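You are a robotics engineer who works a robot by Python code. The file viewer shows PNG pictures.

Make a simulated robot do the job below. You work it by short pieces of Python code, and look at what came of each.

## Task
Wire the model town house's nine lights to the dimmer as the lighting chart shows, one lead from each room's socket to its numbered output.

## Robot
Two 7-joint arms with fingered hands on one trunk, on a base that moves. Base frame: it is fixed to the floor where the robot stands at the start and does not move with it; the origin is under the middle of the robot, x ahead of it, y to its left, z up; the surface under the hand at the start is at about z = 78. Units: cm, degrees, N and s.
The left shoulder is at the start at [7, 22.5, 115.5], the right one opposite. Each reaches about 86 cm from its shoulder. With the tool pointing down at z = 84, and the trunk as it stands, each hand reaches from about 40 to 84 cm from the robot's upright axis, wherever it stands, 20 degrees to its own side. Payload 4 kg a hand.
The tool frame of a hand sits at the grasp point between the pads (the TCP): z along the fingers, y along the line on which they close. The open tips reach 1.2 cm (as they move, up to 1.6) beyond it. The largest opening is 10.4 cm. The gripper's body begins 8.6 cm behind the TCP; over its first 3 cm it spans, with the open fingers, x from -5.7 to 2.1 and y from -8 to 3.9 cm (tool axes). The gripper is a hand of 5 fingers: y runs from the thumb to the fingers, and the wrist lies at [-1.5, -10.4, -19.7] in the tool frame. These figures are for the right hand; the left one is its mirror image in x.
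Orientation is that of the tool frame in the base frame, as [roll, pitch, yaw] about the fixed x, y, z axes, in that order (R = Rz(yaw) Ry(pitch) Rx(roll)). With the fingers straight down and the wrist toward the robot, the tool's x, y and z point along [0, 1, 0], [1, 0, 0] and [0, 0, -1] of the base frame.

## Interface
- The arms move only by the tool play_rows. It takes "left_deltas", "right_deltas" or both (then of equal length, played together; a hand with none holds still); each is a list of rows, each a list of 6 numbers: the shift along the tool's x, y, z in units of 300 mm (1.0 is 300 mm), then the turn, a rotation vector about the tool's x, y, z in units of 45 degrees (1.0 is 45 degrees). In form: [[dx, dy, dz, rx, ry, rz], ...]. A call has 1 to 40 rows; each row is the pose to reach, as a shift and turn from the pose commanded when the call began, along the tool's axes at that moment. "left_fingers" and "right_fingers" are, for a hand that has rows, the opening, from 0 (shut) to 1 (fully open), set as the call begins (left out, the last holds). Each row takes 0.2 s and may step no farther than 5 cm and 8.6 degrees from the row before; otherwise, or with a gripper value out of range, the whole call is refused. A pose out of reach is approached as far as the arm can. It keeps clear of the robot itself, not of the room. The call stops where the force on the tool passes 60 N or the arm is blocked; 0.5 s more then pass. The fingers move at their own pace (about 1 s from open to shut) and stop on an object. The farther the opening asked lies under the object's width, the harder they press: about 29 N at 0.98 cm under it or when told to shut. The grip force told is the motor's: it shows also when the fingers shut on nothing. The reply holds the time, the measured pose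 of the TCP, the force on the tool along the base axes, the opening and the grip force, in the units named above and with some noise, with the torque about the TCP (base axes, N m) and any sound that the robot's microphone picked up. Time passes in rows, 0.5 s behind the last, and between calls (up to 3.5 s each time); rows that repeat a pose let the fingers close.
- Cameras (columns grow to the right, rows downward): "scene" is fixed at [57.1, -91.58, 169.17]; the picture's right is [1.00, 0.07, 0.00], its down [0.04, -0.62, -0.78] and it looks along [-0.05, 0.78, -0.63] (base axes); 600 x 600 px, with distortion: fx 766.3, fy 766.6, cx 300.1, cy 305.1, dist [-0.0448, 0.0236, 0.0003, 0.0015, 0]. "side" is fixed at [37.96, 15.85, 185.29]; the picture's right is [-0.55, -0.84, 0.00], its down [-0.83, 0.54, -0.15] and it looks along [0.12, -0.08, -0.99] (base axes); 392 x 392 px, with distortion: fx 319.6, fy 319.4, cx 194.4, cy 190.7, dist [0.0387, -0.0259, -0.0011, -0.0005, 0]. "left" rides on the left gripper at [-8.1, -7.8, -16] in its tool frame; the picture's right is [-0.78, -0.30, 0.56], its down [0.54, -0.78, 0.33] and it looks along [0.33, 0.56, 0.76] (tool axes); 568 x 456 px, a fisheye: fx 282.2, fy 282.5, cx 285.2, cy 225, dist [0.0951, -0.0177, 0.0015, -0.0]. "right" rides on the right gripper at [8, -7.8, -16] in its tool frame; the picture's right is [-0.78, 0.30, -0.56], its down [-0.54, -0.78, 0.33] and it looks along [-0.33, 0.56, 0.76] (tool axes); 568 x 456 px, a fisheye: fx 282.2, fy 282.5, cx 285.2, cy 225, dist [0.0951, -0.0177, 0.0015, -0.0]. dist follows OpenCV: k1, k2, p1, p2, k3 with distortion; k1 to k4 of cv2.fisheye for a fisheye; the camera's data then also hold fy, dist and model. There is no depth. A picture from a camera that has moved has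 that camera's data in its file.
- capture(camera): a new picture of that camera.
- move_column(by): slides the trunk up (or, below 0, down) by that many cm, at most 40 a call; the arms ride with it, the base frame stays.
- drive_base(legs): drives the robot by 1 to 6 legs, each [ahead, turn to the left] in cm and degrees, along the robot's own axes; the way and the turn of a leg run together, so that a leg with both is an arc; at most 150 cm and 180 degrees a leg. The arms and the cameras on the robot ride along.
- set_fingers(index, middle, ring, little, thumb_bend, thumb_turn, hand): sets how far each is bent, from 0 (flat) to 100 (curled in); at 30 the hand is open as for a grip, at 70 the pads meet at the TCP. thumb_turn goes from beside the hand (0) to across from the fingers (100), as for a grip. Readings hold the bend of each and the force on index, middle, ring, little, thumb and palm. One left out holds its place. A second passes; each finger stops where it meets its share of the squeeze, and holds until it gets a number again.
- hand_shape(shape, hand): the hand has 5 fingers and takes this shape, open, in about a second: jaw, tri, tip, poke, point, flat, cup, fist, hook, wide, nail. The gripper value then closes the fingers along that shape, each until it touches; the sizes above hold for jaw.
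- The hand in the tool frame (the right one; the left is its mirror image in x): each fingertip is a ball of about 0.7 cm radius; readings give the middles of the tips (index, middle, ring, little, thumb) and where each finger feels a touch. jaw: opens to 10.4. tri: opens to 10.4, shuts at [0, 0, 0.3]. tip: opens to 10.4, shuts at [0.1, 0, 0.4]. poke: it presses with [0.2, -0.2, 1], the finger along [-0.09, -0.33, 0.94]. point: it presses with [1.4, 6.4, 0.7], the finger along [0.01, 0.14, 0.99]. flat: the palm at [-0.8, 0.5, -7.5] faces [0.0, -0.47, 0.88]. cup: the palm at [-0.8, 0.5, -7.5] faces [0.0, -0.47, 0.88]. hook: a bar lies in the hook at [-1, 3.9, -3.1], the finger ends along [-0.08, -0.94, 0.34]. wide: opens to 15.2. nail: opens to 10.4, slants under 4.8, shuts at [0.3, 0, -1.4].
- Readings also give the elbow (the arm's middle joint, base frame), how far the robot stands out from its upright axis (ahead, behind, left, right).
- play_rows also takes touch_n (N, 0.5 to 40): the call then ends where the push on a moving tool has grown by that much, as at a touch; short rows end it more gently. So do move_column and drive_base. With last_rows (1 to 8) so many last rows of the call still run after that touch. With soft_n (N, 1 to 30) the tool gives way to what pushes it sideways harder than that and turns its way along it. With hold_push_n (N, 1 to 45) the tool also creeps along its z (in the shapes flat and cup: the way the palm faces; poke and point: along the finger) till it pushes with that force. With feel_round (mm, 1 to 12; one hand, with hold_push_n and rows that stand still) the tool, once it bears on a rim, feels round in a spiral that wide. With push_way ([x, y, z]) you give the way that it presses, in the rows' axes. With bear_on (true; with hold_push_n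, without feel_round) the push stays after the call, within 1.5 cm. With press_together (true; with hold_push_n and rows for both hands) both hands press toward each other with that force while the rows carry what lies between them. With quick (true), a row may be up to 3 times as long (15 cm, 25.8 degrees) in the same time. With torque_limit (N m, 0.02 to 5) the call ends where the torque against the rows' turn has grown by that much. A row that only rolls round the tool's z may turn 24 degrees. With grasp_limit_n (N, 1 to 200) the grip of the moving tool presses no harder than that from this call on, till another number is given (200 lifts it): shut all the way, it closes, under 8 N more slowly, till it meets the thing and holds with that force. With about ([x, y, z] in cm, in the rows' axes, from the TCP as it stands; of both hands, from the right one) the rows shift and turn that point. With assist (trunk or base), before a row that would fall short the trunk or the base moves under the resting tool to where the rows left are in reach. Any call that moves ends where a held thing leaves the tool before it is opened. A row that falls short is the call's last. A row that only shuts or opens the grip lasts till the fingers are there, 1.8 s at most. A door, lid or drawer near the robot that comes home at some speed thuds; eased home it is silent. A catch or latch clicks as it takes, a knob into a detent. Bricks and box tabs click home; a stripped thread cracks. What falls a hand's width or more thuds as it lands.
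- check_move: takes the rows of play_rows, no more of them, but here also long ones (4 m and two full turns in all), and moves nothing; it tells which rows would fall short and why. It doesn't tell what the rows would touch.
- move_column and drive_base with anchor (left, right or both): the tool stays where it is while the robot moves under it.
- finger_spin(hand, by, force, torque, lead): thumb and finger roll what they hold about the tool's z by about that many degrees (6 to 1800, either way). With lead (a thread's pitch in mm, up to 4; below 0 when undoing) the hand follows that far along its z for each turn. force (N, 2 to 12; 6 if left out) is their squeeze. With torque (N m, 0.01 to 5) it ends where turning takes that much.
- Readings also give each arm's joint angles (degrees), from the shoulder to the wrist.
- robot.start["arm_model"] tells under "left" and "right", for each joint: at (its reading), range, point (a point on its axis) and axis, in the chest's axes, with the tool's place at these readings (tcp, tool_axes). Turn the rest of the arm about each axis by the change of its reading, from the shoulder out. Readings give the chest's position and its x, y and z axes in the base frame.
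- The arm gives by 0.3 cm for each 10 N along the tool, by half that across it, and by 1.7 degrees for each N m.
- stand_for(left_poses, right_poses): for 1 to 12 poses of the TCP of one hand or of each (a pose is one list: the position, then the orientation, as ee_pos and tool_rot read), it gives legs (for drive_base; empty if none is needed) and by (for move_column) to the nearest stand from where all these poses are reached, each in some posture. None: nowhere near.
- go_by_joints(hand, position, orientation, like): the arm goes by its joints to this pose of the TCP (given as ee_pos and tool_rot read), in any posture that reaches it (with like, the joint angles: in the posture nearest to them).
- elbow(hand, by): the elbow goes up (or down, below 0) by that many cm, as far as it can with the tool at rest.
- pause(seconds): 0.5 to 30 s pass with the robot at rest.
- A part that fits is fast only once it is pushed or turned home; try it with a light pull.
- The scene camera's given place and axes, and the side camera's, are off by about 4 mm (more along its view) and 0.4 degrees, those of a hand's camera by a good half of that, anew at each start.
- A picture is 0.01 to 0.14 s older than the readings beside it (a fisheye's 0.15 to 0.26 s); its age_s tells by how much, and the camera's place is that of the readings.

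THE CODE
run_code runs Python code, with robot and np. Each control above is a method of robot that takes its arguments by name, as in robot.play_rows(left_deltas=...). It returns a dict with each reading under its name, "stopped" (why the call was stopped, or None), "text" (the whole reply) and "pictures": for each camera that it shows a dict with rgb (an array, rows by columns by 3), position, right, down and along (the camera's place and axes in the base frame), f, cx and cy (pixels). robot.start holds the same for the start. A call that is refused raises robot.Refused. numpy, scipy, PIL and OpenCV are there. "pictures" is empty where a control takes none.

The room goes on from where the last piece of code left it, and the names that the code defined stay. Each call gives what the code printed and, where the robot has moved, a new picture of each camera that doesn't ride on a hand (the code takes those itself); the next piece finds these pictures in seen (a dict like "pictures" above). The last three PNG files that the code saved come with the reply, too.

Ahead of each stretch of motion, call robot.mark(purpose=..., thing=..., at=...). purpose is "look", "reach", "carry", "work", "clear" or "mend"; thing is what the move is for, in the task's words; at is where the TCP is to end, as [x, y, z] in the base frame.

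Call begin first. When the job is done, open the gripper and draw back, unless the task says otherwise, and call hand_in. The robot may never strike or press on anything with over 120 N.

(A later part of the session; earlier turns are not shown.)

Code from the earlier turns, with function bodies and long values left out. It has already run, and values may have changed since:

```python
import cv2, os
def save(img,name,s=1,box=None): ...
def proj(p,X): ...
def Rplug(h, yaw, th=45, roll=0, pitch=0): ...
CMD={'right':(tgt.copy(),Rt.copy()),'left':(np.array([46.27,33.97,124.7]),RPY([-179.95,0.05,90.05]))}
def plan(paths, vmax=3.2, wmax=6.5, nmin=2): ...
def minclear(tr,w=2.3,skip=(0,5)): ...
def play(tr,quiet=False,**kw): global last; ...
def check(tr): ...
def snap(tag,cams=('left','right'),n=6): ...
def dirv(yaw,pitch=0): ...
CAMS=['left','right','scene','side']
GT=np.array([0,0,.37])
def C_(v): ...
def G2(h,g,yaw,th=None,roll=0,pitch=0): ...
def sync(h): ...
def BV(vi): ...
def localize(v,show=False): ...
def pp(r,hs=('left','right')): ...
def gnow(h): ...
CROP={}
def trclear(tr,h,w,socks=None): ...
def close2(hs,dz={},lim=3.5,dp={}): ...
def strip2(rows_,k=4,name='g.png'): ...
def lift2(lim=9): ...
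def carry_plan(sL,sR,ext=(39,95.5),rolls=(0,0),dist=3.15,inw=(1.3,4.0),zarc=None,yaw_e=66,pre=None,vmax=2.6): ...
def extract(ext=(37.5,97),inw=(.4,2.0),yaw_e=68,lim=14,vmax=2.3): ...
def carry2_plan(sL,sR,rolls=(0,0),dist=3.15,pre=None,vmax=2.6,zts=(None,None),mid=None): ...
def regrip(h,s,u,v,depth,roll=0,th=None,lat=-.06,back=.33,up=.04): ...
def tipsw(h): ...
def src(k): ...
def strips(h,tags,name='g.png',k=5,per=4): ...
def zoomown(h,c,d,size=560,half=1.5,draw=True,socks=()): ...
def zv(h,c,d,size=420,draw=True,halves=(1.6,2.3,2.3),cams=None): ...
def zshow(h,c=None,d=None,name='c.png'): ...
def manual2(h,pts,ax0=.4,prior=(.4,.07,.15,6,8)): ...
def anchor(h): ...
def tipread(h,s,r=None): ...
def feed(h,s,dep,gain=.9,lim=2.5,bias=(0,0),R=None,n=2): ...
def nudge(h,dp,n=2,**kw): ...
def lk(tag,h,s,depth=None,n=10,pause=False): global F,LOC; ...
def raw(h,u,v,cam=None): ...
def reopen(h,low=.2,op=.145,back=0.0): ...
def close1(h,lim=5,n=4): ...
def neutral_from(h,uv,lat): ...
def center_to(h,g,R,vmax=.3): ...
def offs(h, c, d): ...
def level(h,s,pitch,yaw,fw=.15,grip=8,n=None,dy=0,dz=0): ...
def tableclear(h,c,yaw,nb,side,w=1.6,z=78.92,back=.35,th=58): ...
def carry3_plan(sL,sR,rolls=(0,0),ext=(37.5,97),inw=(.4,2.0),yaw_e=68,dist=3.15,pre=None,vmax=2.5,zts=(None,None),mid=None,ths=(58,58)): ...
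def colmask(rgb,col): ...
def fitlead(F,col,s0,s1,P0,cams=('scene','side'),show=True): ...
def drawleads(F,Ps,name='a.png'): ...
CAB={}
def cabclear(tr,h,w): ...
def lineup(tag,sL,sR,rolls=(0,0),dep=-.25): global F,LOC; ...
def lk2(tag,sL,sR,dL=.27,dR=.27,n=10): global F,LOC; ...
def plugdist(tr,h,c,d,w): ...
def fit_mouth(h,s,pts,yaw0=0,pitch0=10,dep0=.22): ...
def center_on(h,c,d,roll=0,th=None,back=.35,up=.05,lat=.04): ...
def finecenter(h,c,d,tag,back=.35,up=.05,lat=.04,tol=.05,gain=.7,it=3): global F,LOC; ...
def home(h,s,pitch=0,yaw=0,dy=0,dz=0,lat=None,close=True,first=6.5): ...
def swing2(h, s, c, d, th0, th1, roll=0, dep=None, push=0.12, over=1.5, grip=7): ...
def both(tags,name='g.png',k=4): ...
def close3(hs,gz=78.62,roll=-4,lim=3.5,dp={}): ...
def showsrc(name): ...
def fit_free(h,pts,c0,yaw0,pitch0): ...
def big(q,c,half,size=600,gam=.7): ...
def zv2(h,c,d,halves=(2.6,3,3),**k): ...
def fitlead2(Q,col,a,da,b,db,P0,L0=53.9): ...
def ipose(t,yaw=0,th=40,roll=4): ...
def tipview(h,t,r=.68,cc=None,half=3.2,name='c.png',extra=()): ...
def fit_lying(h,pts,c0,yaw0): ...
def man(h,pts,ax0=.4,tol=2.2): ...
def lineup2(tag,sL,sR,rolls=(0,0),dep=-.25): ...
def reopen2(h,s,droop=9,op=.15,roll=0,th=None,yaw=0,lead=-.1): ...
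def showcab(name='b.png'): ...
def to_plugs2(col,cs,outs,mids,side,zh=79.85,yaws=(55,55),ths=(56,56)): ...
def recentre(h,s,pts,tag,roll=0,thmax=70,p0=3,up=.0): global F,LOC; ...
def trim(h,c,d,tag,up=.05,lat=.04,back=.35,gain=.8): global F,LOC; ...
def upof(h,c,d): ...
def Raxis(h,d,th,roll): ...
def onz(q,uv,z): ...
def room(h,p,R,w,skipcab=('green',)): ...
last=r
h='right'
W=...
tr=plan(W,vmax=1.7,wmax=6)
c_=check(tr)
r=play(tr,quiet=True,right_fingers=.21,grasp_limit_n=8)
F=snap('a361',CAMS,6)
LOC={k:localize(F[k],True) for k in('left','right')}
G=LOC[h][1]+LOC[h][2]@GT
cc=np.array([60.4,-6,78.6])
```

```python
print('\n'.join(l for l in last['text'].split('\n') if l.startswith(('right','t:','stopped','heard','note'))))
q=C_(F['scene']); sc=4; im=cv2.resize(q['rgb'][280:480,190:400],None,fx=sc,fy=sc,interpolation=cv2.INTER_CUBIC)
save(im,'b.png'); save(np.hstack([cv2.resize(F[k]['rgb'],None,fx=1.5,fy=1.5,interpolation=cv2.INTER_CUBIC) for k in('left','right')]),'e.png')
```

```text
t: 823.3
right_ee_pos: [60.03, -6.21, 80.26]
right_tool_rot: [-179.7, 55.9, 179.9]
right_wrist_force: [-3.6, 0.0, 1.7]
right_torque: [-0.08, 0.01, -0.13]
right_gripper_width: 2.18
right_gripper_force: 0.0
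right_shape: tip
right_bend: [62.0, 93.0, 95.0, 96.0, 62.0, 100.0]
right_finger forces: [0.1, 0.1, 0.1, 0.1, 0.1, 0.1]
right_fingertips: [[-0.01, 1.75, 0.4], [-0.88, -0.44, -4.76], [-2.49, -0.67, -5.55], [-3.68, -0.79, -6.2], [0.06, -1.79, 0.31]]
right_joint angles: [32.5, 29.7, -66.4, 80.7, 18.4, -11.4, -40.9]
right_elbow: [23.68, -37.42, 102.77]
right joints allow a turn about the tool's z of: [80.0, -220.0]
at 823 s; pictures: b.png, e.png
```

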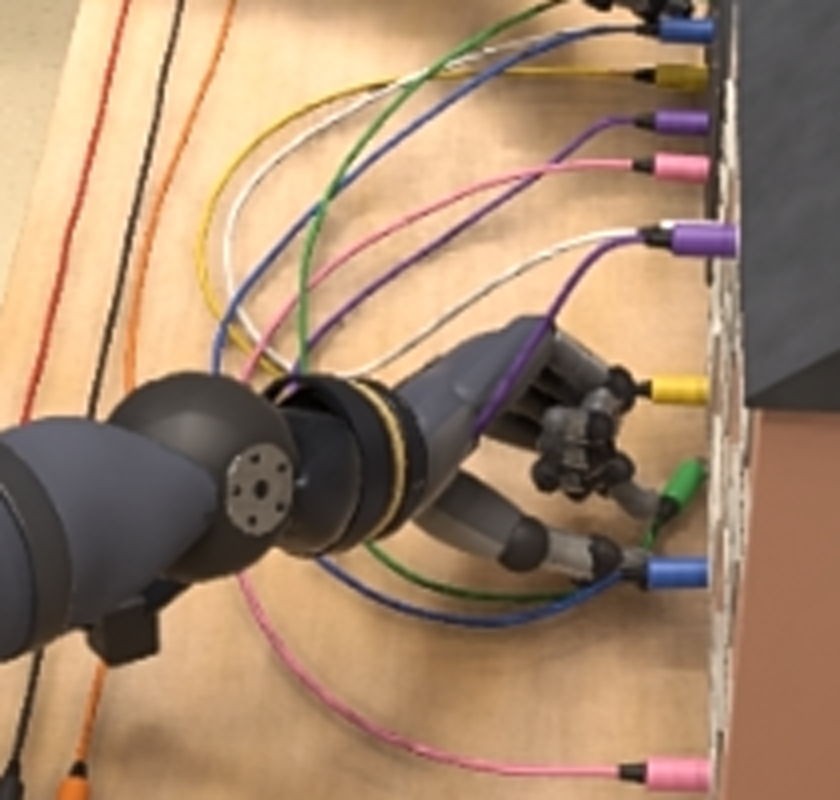

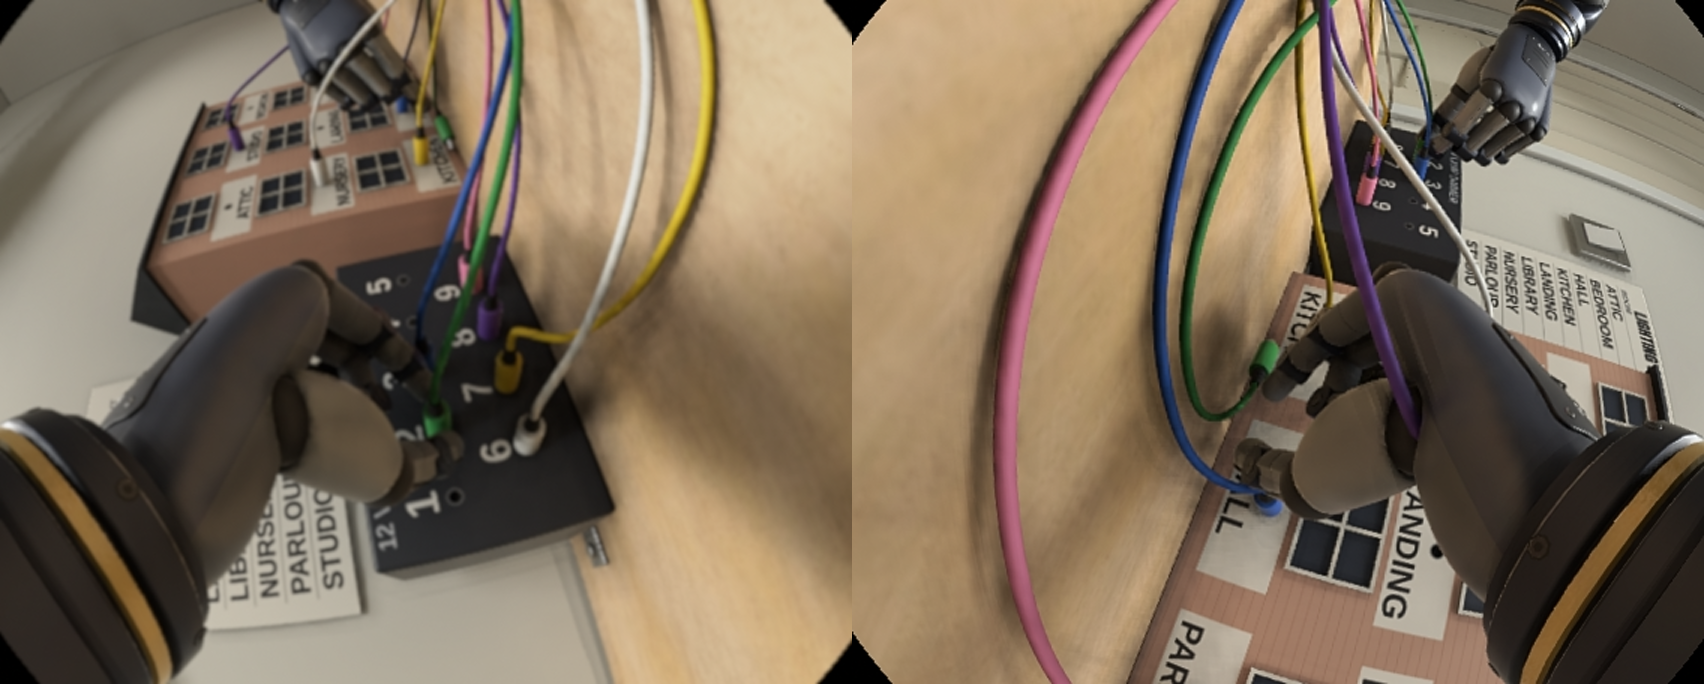

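```python
r=robot.pause(seconds=.5); last=r; print(r['right_wrist_force'],r.get('right_mean force'),r['right_torque'])
F=snap('a362',CAMS,8); LOC={k:localize(F[k],True) for k in('left','right')}
cc=np.array([51,-10,85.])
save(np.hstack([big(LOC['right'][0],cc,5,600),big(LOC['left'][0],cc+[3,0,2],12,600),big(C_(F['scene']),cc,10,600)]),'d.png')
```

```text
[-3.0, 0.9, 1.9] [-2.69, 0.95, 1.25] [-0.04, -0.02, -0.13]
  localize left [-0.01  0.01  0.    0.01 -0.01 -0.01] 11 pts, median err 0.22 max 0.9
  localize right [-0.13  0.03  0.03 -0.02 -0.04  0.02] 6 pts, median err 0.22 max 0.5
at 824 s; pictures: scene, side, d.png
```

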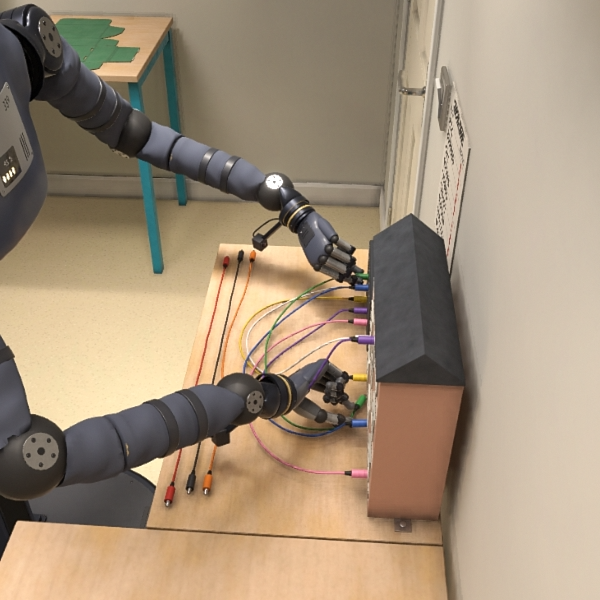

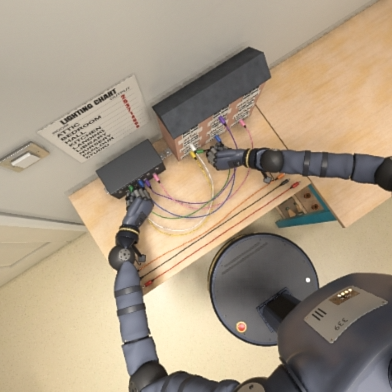

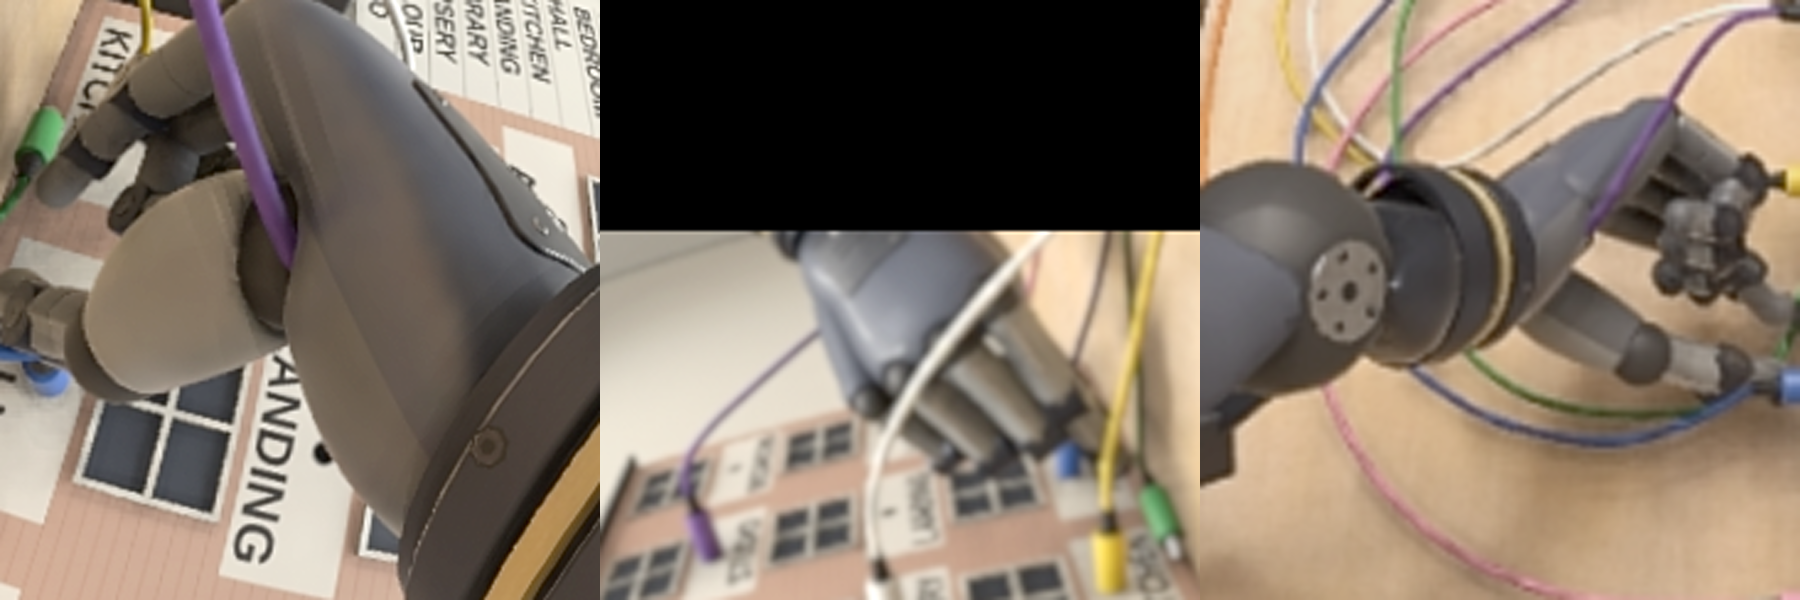

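```python
c=np.array([61.9,-2.3,78.7]); d=dirv(65)
A=zv('right',c,d,draw=False,halves=(4.2,4.2,4.2)); B=zv('right',c,d,halves=(4.2,4.2,4.2))
for j,cam in enumerate(('right','left','scene')):
    qq,u0,v0,k=CROP['right',cam]
    for P in CAB['green'][:14]:
        uv=(proj(qq,P)-[u0,v0]+.5)*k-.5
        if 0<uv[0]<420: cv2.circle(B,(int(uv[0])+420*j,int(uv[1])),2,(255,0,0),-1)
save(np.vstack([A,B]),'c.png')
```

```text
right relief end, rear, front, tip: [[182, 266], [199, 237], [233, 176], [245, 155]]
   left relief end, rear, front, tip: [[192, 134], [203, 171], [231, 266], [243, 304]]
   scene relief end, rear, front, tip: [[171, 286], [192, 254], [243, 180], [262, 151]]
at 824 s; pictures: c.png
```

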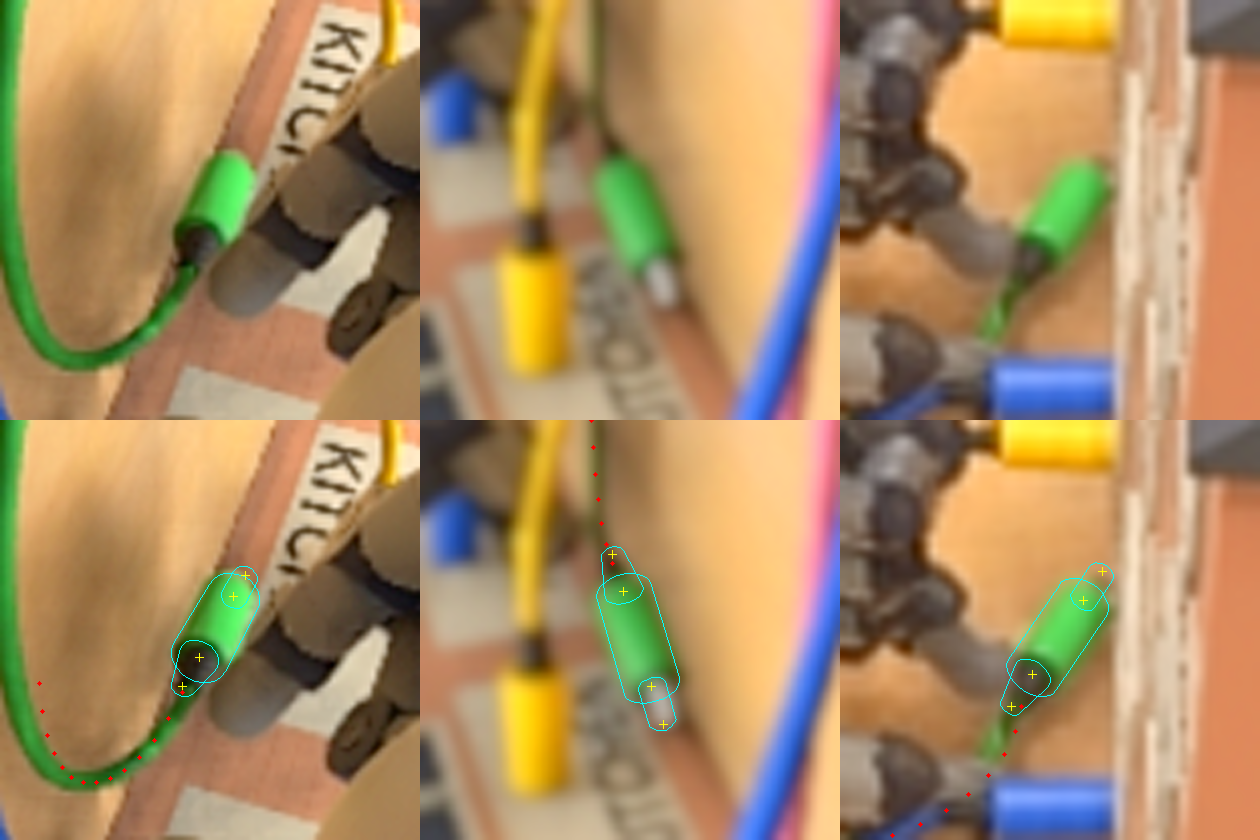

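```python
sync(h); p0,R=CMD[h]; R2=Rplug(h,0,56,0); pT=np.array([59.65,-6.55,78.68])-R2@GT
tr={h:[(np.r_[p0[:2]+(pT[:2]-p0[:2])*a,p0[2]+(pT[2]-p0[2])*b],R2) for a,b in((.55,.12),(.95,.4),(1,.75),(1,1),(1,1))]}
robot.mark(purpose='mend',thing='pinch the green cable behind the fallen plug',at=list(pT))
r=play(tr,quiet=True); pp(r,[h])
F=snap('a363',('left','right','scene'),5); LOC={k:localize(F[k],True) for k in('left','right')}
print(LOC[h][1]+LOC[h][2]@GT); cc=np.array([60,-6,78.6])
save(np.hstack([big(LOC['right'][0],cc,5,600),big(LOC['left'][0],cc,6,600),big(C_(F['scene']),cc,6,600)]),'d.png')
```

```text
right pos [59.32, -6.53, 78.85] w 2.24 g 0.1 ff 0.0 1.0 ang [None, 56] tips [-0.01, 1.75, 0.4] [-0.12, -2.02, 0.29] F [0.3, 1.3, 2.7] None
  localize left [ 0.01  0.01  0.02  0.   -0.01 -0.02] 12 pts, median err 0.25 max 0.9
  localize right [ 0.04  0.    0.06  0.   -0.   -0.03] 4 pts, median err 0.21 max 0.5
[59.71809752 -6.54029102 78.74612756]
at 825 s; pictures: scene, side, d.png
```

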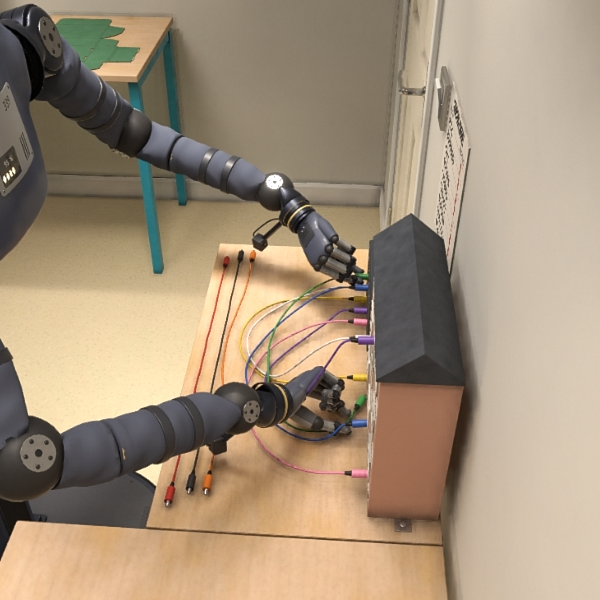

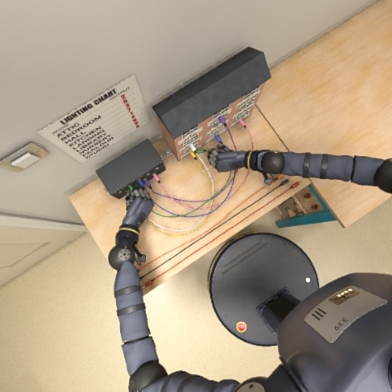

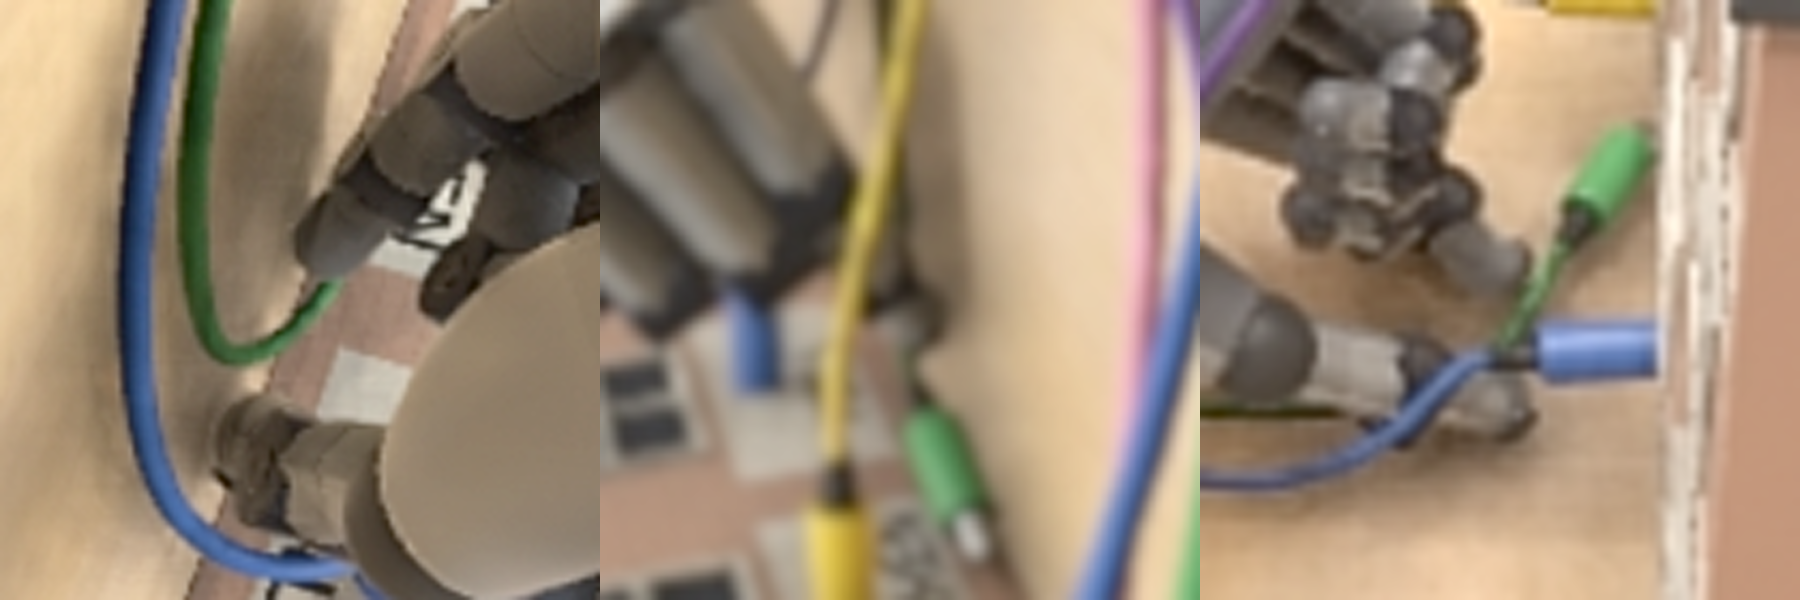

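```python
p,R=CMD[h]
r=play({h:[(p+[0,0,-.03],R)]*5},quiet=True,grasp_limit_n=7,right_fingers=0.0); pp(r,[h])
F=snap('a364',('left','right','scene'),5); LOC={k:localize(F[k]) for k in('left','right')}
save(np.hstack([big(LOC['right'][0],cc,5,600),big(LOC['left'][0],cc,6,600),big(C_(F['scene']),cc,6,600)]),'d.png')
```

```text
right pos [59.43, -6.45, 79.1] w 0.0 g 7.4 ff 3.0 0.2 ang [51, None] tips [0.06, 0.77, 0.6] [0.08, -0.69, 0.44] F [0.08, 0.86, 3.24] None
at 827 s; pictures: scene, side, d.png
```

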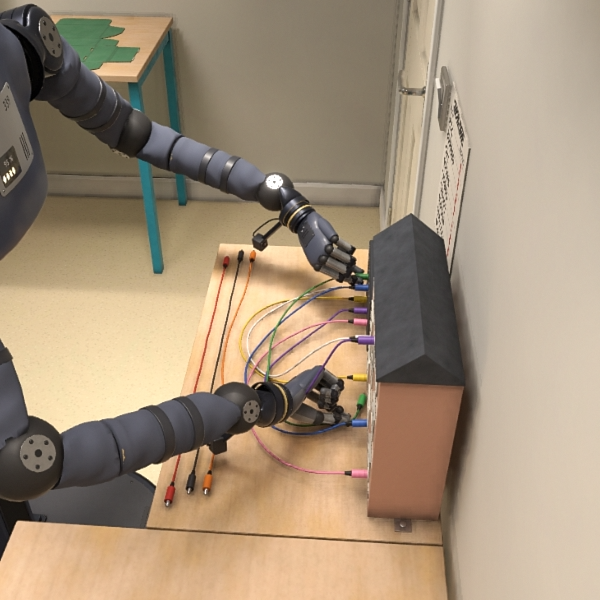

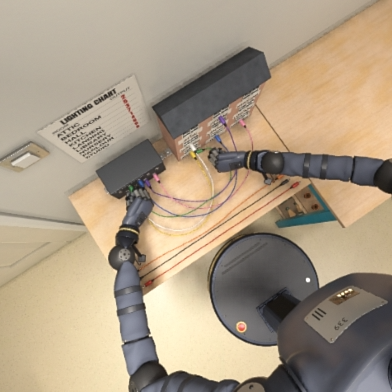

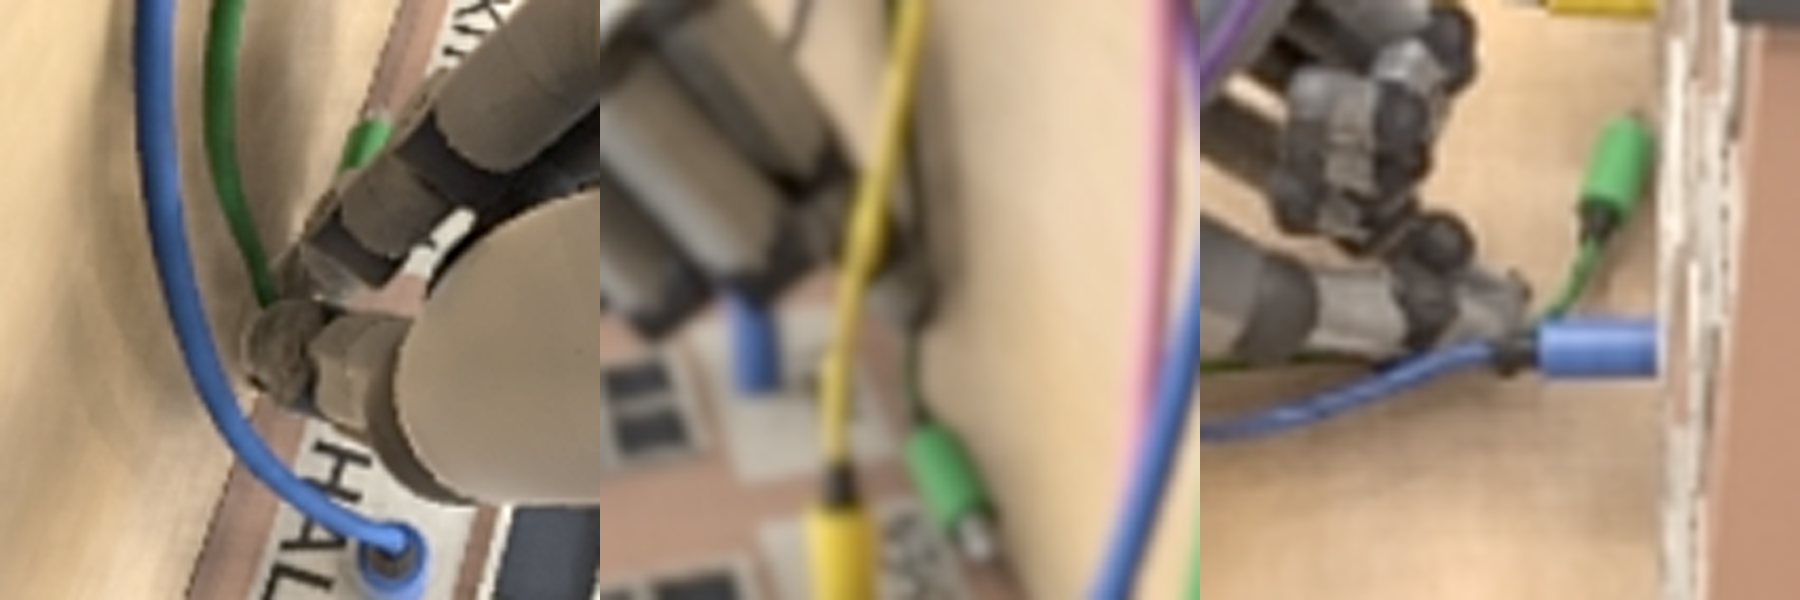

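```python
g0=gnow(h)
W={h:[G2(h,g0+[-2.2,.7,0],-5,56),G2(h,g0+[-4.6,1.3,0],-10,56)]}
tr=plan(W,vmax=.8,wmax=3); print(len(tr[h]),check(tr),[room(h,p,R,0) for p,R in tr[h][::2]])
robot.mark(purpose='mend',thing='draw the fallen green plug away from the wall by its cable',at=list(tr[h][-1][0]))
r=play(tr,quiet=True); pp(r,[h])
F=snap('a365',CAMS,5); LOC={k:localize(F[k]) for k in('left','right')}
cc=np.array([57.5,-5,78.6])
save(np.hstack([big(LOC['right'][0],cc,6,600),big(LOC['left'][0],cc,7,600),big(C_(F['scene']),cc,7,600)]),'d.png')
```

```text
8 every row is in reach [{'purple': 0.45, 'blue': -0.81}, {'purple': -0.35, 'blue': -0.29}, {'purple': -1.54, 'blue': 0.26}, {'purple': -1.17, 'blue': 0.59}]
right pos [54.86, -5.23, 79.05] w 0.0 g 7.0 ff 3.3 0.0 ang [58, None] tips [0.02, 0.63, 0.46] [0.03, -0.44, 0.32] F [1.4, 0.1, 3.8] None
at 829 s; pictures: scene, side, d.png
```

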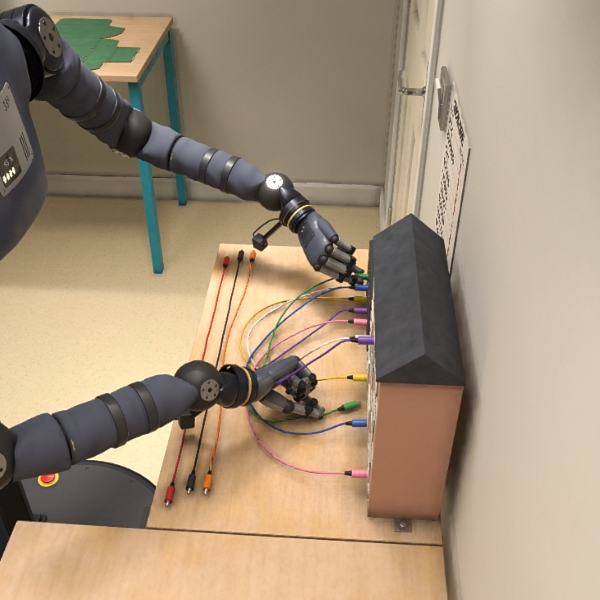

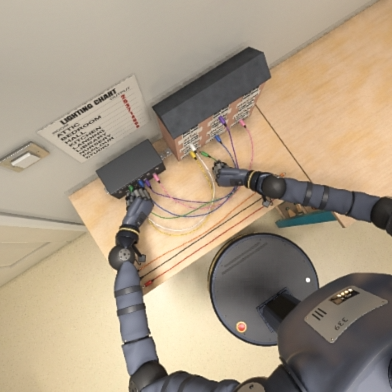

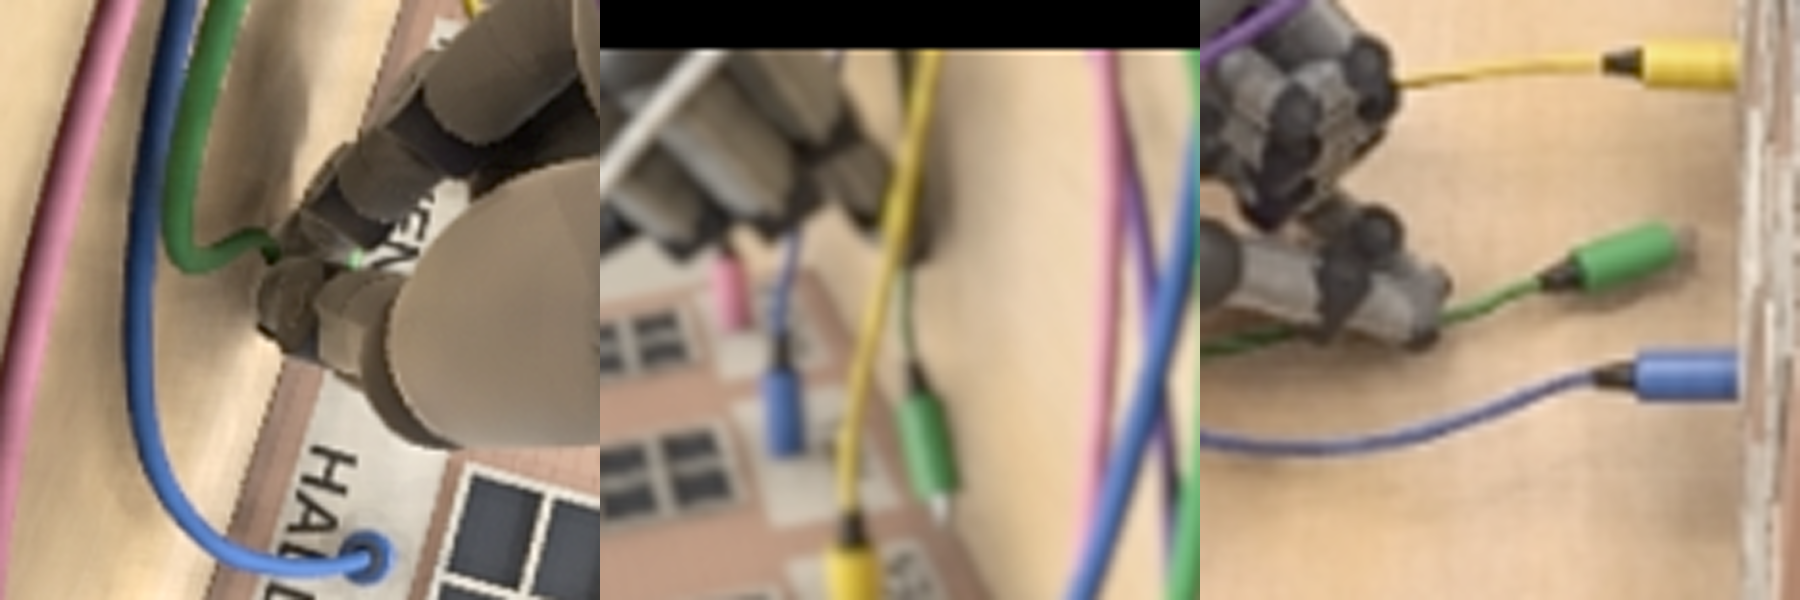

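```python
F=snap('a366',CAMS,14); LOC={k:localize(F[k]) for k in('left','right')}
pt,Rt=LOC[h][1:]; cc=pt+Rt@np.array([0,-3,-9.])
save(np.vstack([np.hstack([big(LOC['right'][0],cc,5,700),big(C_(F['scene']),cc,9,700)]),np.hstack([cv2.resize(F['left']['rgb'][0:228,90:318],(700,700),interpolation=cv2.INTER_CUBIC),big(C_(F['side']),cc,13,700)])]),'d.png')
```

```text
at 829 s; pictures: d.png
```

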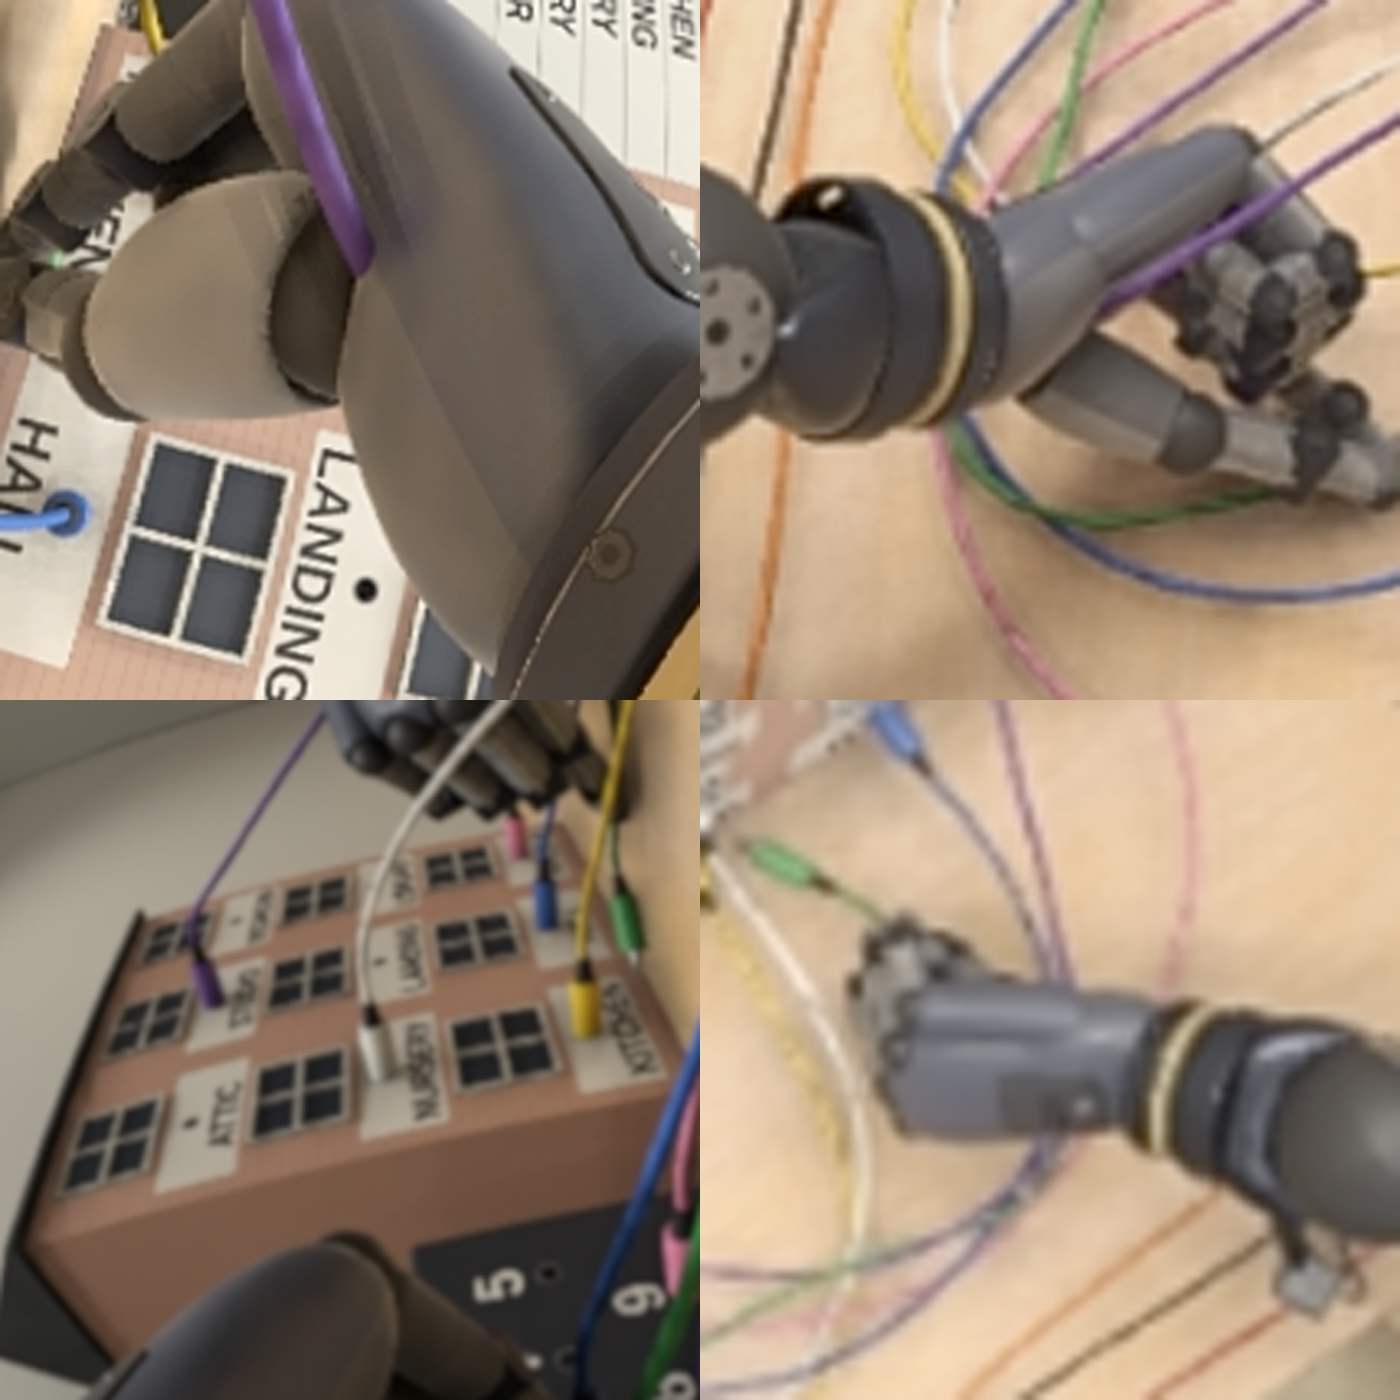

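```python
g0=gnow(h); p,R=CMD[h]
W={h:[G2(h,g0+[.2,0,.45],-9,56),G2(h,[58.0,-4.7,79.7],6,57),G2(h,[59.3,-4.25,79.9],12,58)]}
tr=plan(W,vmax=1.1,wmax=5); tr[h]=[(p+[0,0,.15],R)]*2+tr[h]+[tr[h][-1]]; print(len(tr[h]),check(tr),[room(h,p,R,2.2) for p,R in tr[h][::2]])
robot.mark(purpose='mend',thing='pick the fallen green house plug from the table',at=list(tr[h][-1][0]))
r=play(tr,quiet=True,right_fingers=.21,grasp_limit_n=3.5); pp(r,[h])
F=snap('a367',CAMS,6); LOC={k:localize(F[k],True) for k in('left','right')}
c0=np.array([60.3,-3.9,78.57]); d0=dirv(20)
save(np.vstack([zv('right',c0,d0,draw=False,halves=(2.4,3,3)),zv('right',c0,d0,halves=(2.4,3,3))]),'c.png')
```

```text
9 every row is in reach [{'purple': -0.86, 'blue': 0.12}, {'purple': -0.89, 'blue': 0.24}, {'purple': -1.66, 'blue': 0.39}, {'purple': -0.17, 'blue': 0.44}, {'purple': 0.16, 'blue': 0.48}]
right pos [59.14, -4.23, 80.01] w 2.26 g 0.2 ff 0.0 0.0 ang None tips [0.01, 1.83, 0.45] [0.0, -1.89, 0.31] F [-0.9, 1.0, -0.6] None
  localize left [ 0.    0.02  0.02 -0.01  0.   -0.  ] 11 pts, median err 0.22 max 1.0
  localize right [-0.03  0.03 -0.04 -0.02 -0.01  0.  ] 2 pts, median err 0.08 max 0.1
   right relief end, rear, front, tip: [[204, 162], [211, 190], [224, 248], [229, 268]]
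   left relief end, rear, front, tip: [[200, 63], [209, 133], [232, 297], [240, 361]]
   scene relief end, rear, front, tip: [[78, 251], [143, 237], [298, 205], [359, 192]]
at 831 s; pictures: scene, side, c.png
```

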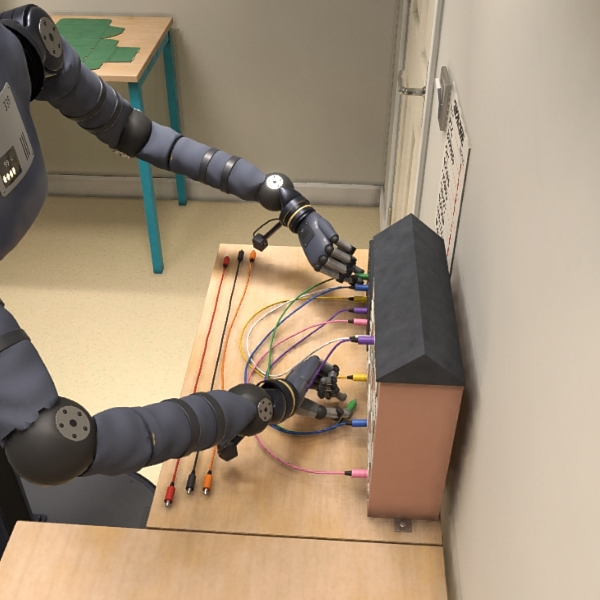

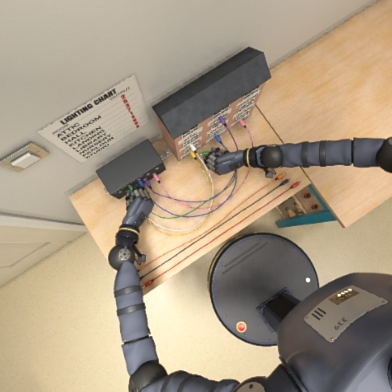

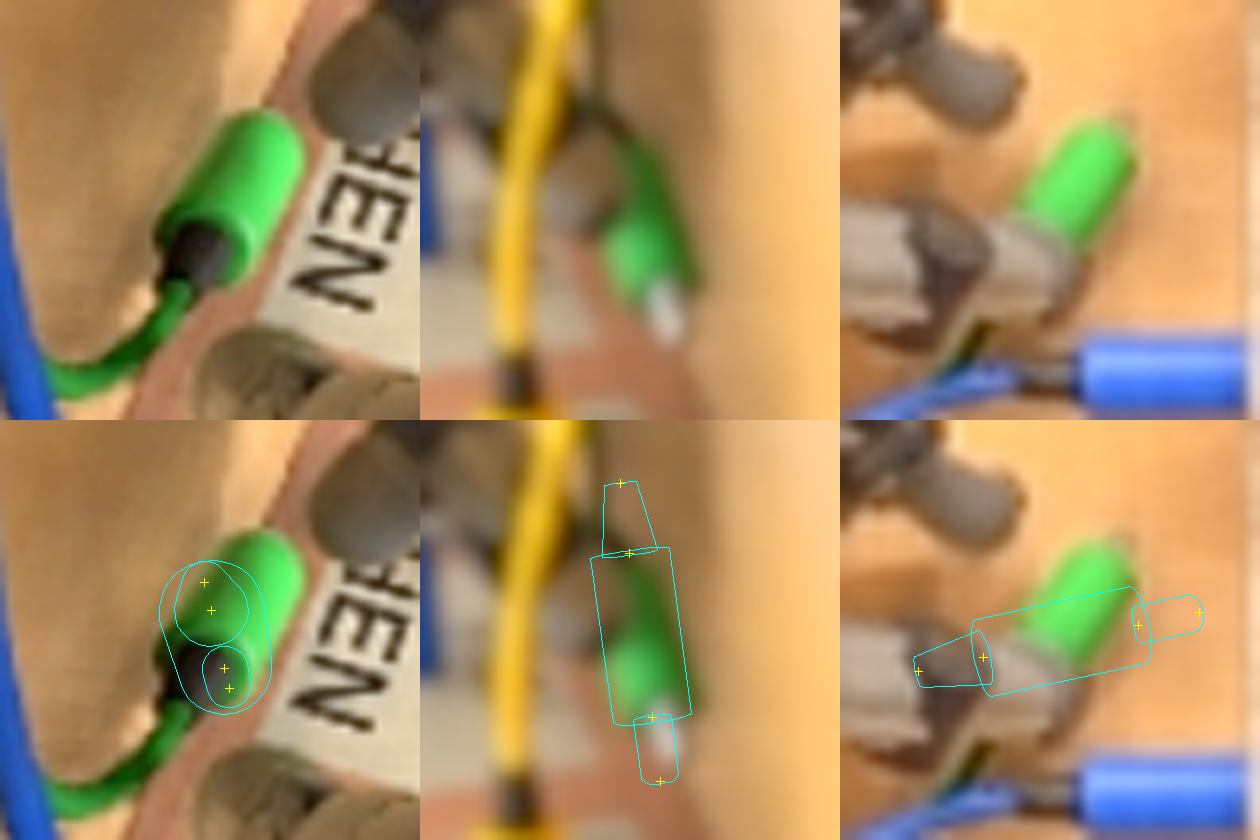

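```python
cG,dG=fit_lying('right',[('right',-1.2,203,245,3),('right',-2.2,180,288,5),('right',1.2,262,152,4),('scene',1.2,262,152,5),('left',1.2,235,275,8),('left',2.15,250,328,8)],np.array([60.4,-3.5]),60)
save(np.vstack([zv('right',cG,dG,draw=False,halves=(2.4,3,3)),zv('right',cG,dG,halves=(2.4,3,3))]),'c.png')
for yaw in(10,20,30,35,40,45):
  for th in(58,):
    R=Rplug(h,yaw,th,0); g=cG-dG*.45; g[2]=78.7; print(yaw,th,room(h,g-R@GT,R,2.4), 'wrist',(g-R@GT+R@[-1.5,-10.4,-19.7]).round(0))
R=Rplug(h,35,58,0); print(check({h:[(g-R@GT,R)]}))
```

```text
res [-0.  -0.1 -0.9  0.  -0.5  0.7 -2.  -0.6  0.7  1.2  0.8  1.2 -0.1 -0.   0.1  1.4] c [60.22 -3.59 78.64] yaw 64.3
   right relief end, rear, front, tip: [[163, 294], [190, 251], [247, 161], [267, 130]]
   left relief end, rear, front, tip: [[186, 107], [202, 157], [240, 285], [256, 337]]
   scene relief end, rear, front, tip: [[148, 320], [179, 276], [252, 173], [280, 133]]
10 58 {'purple': 0.53, 'blue': -0.09} wrist [ 46. -17.  91.]
20 58 {'blue': -0.59} wrist [ 48. -19.  91.]
30 58 {'HALL': 0.08, 'blue': -0.88} wrist [ 51. -21.  91.]
35 58 {'HALL': -0.32, 'blue': -0.94} wrist [ 53. -22.  91.]
40 58 {'HALL': -0.73, 'blue': -1.05} wrist [ 54. -22.  91.]
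45 58 {'HALL': -1.15, 'blue': -1.03} wrist [ 56. -23.  91.]
every row is in reach
at 831 s; pictures: scene, side, c.png
```

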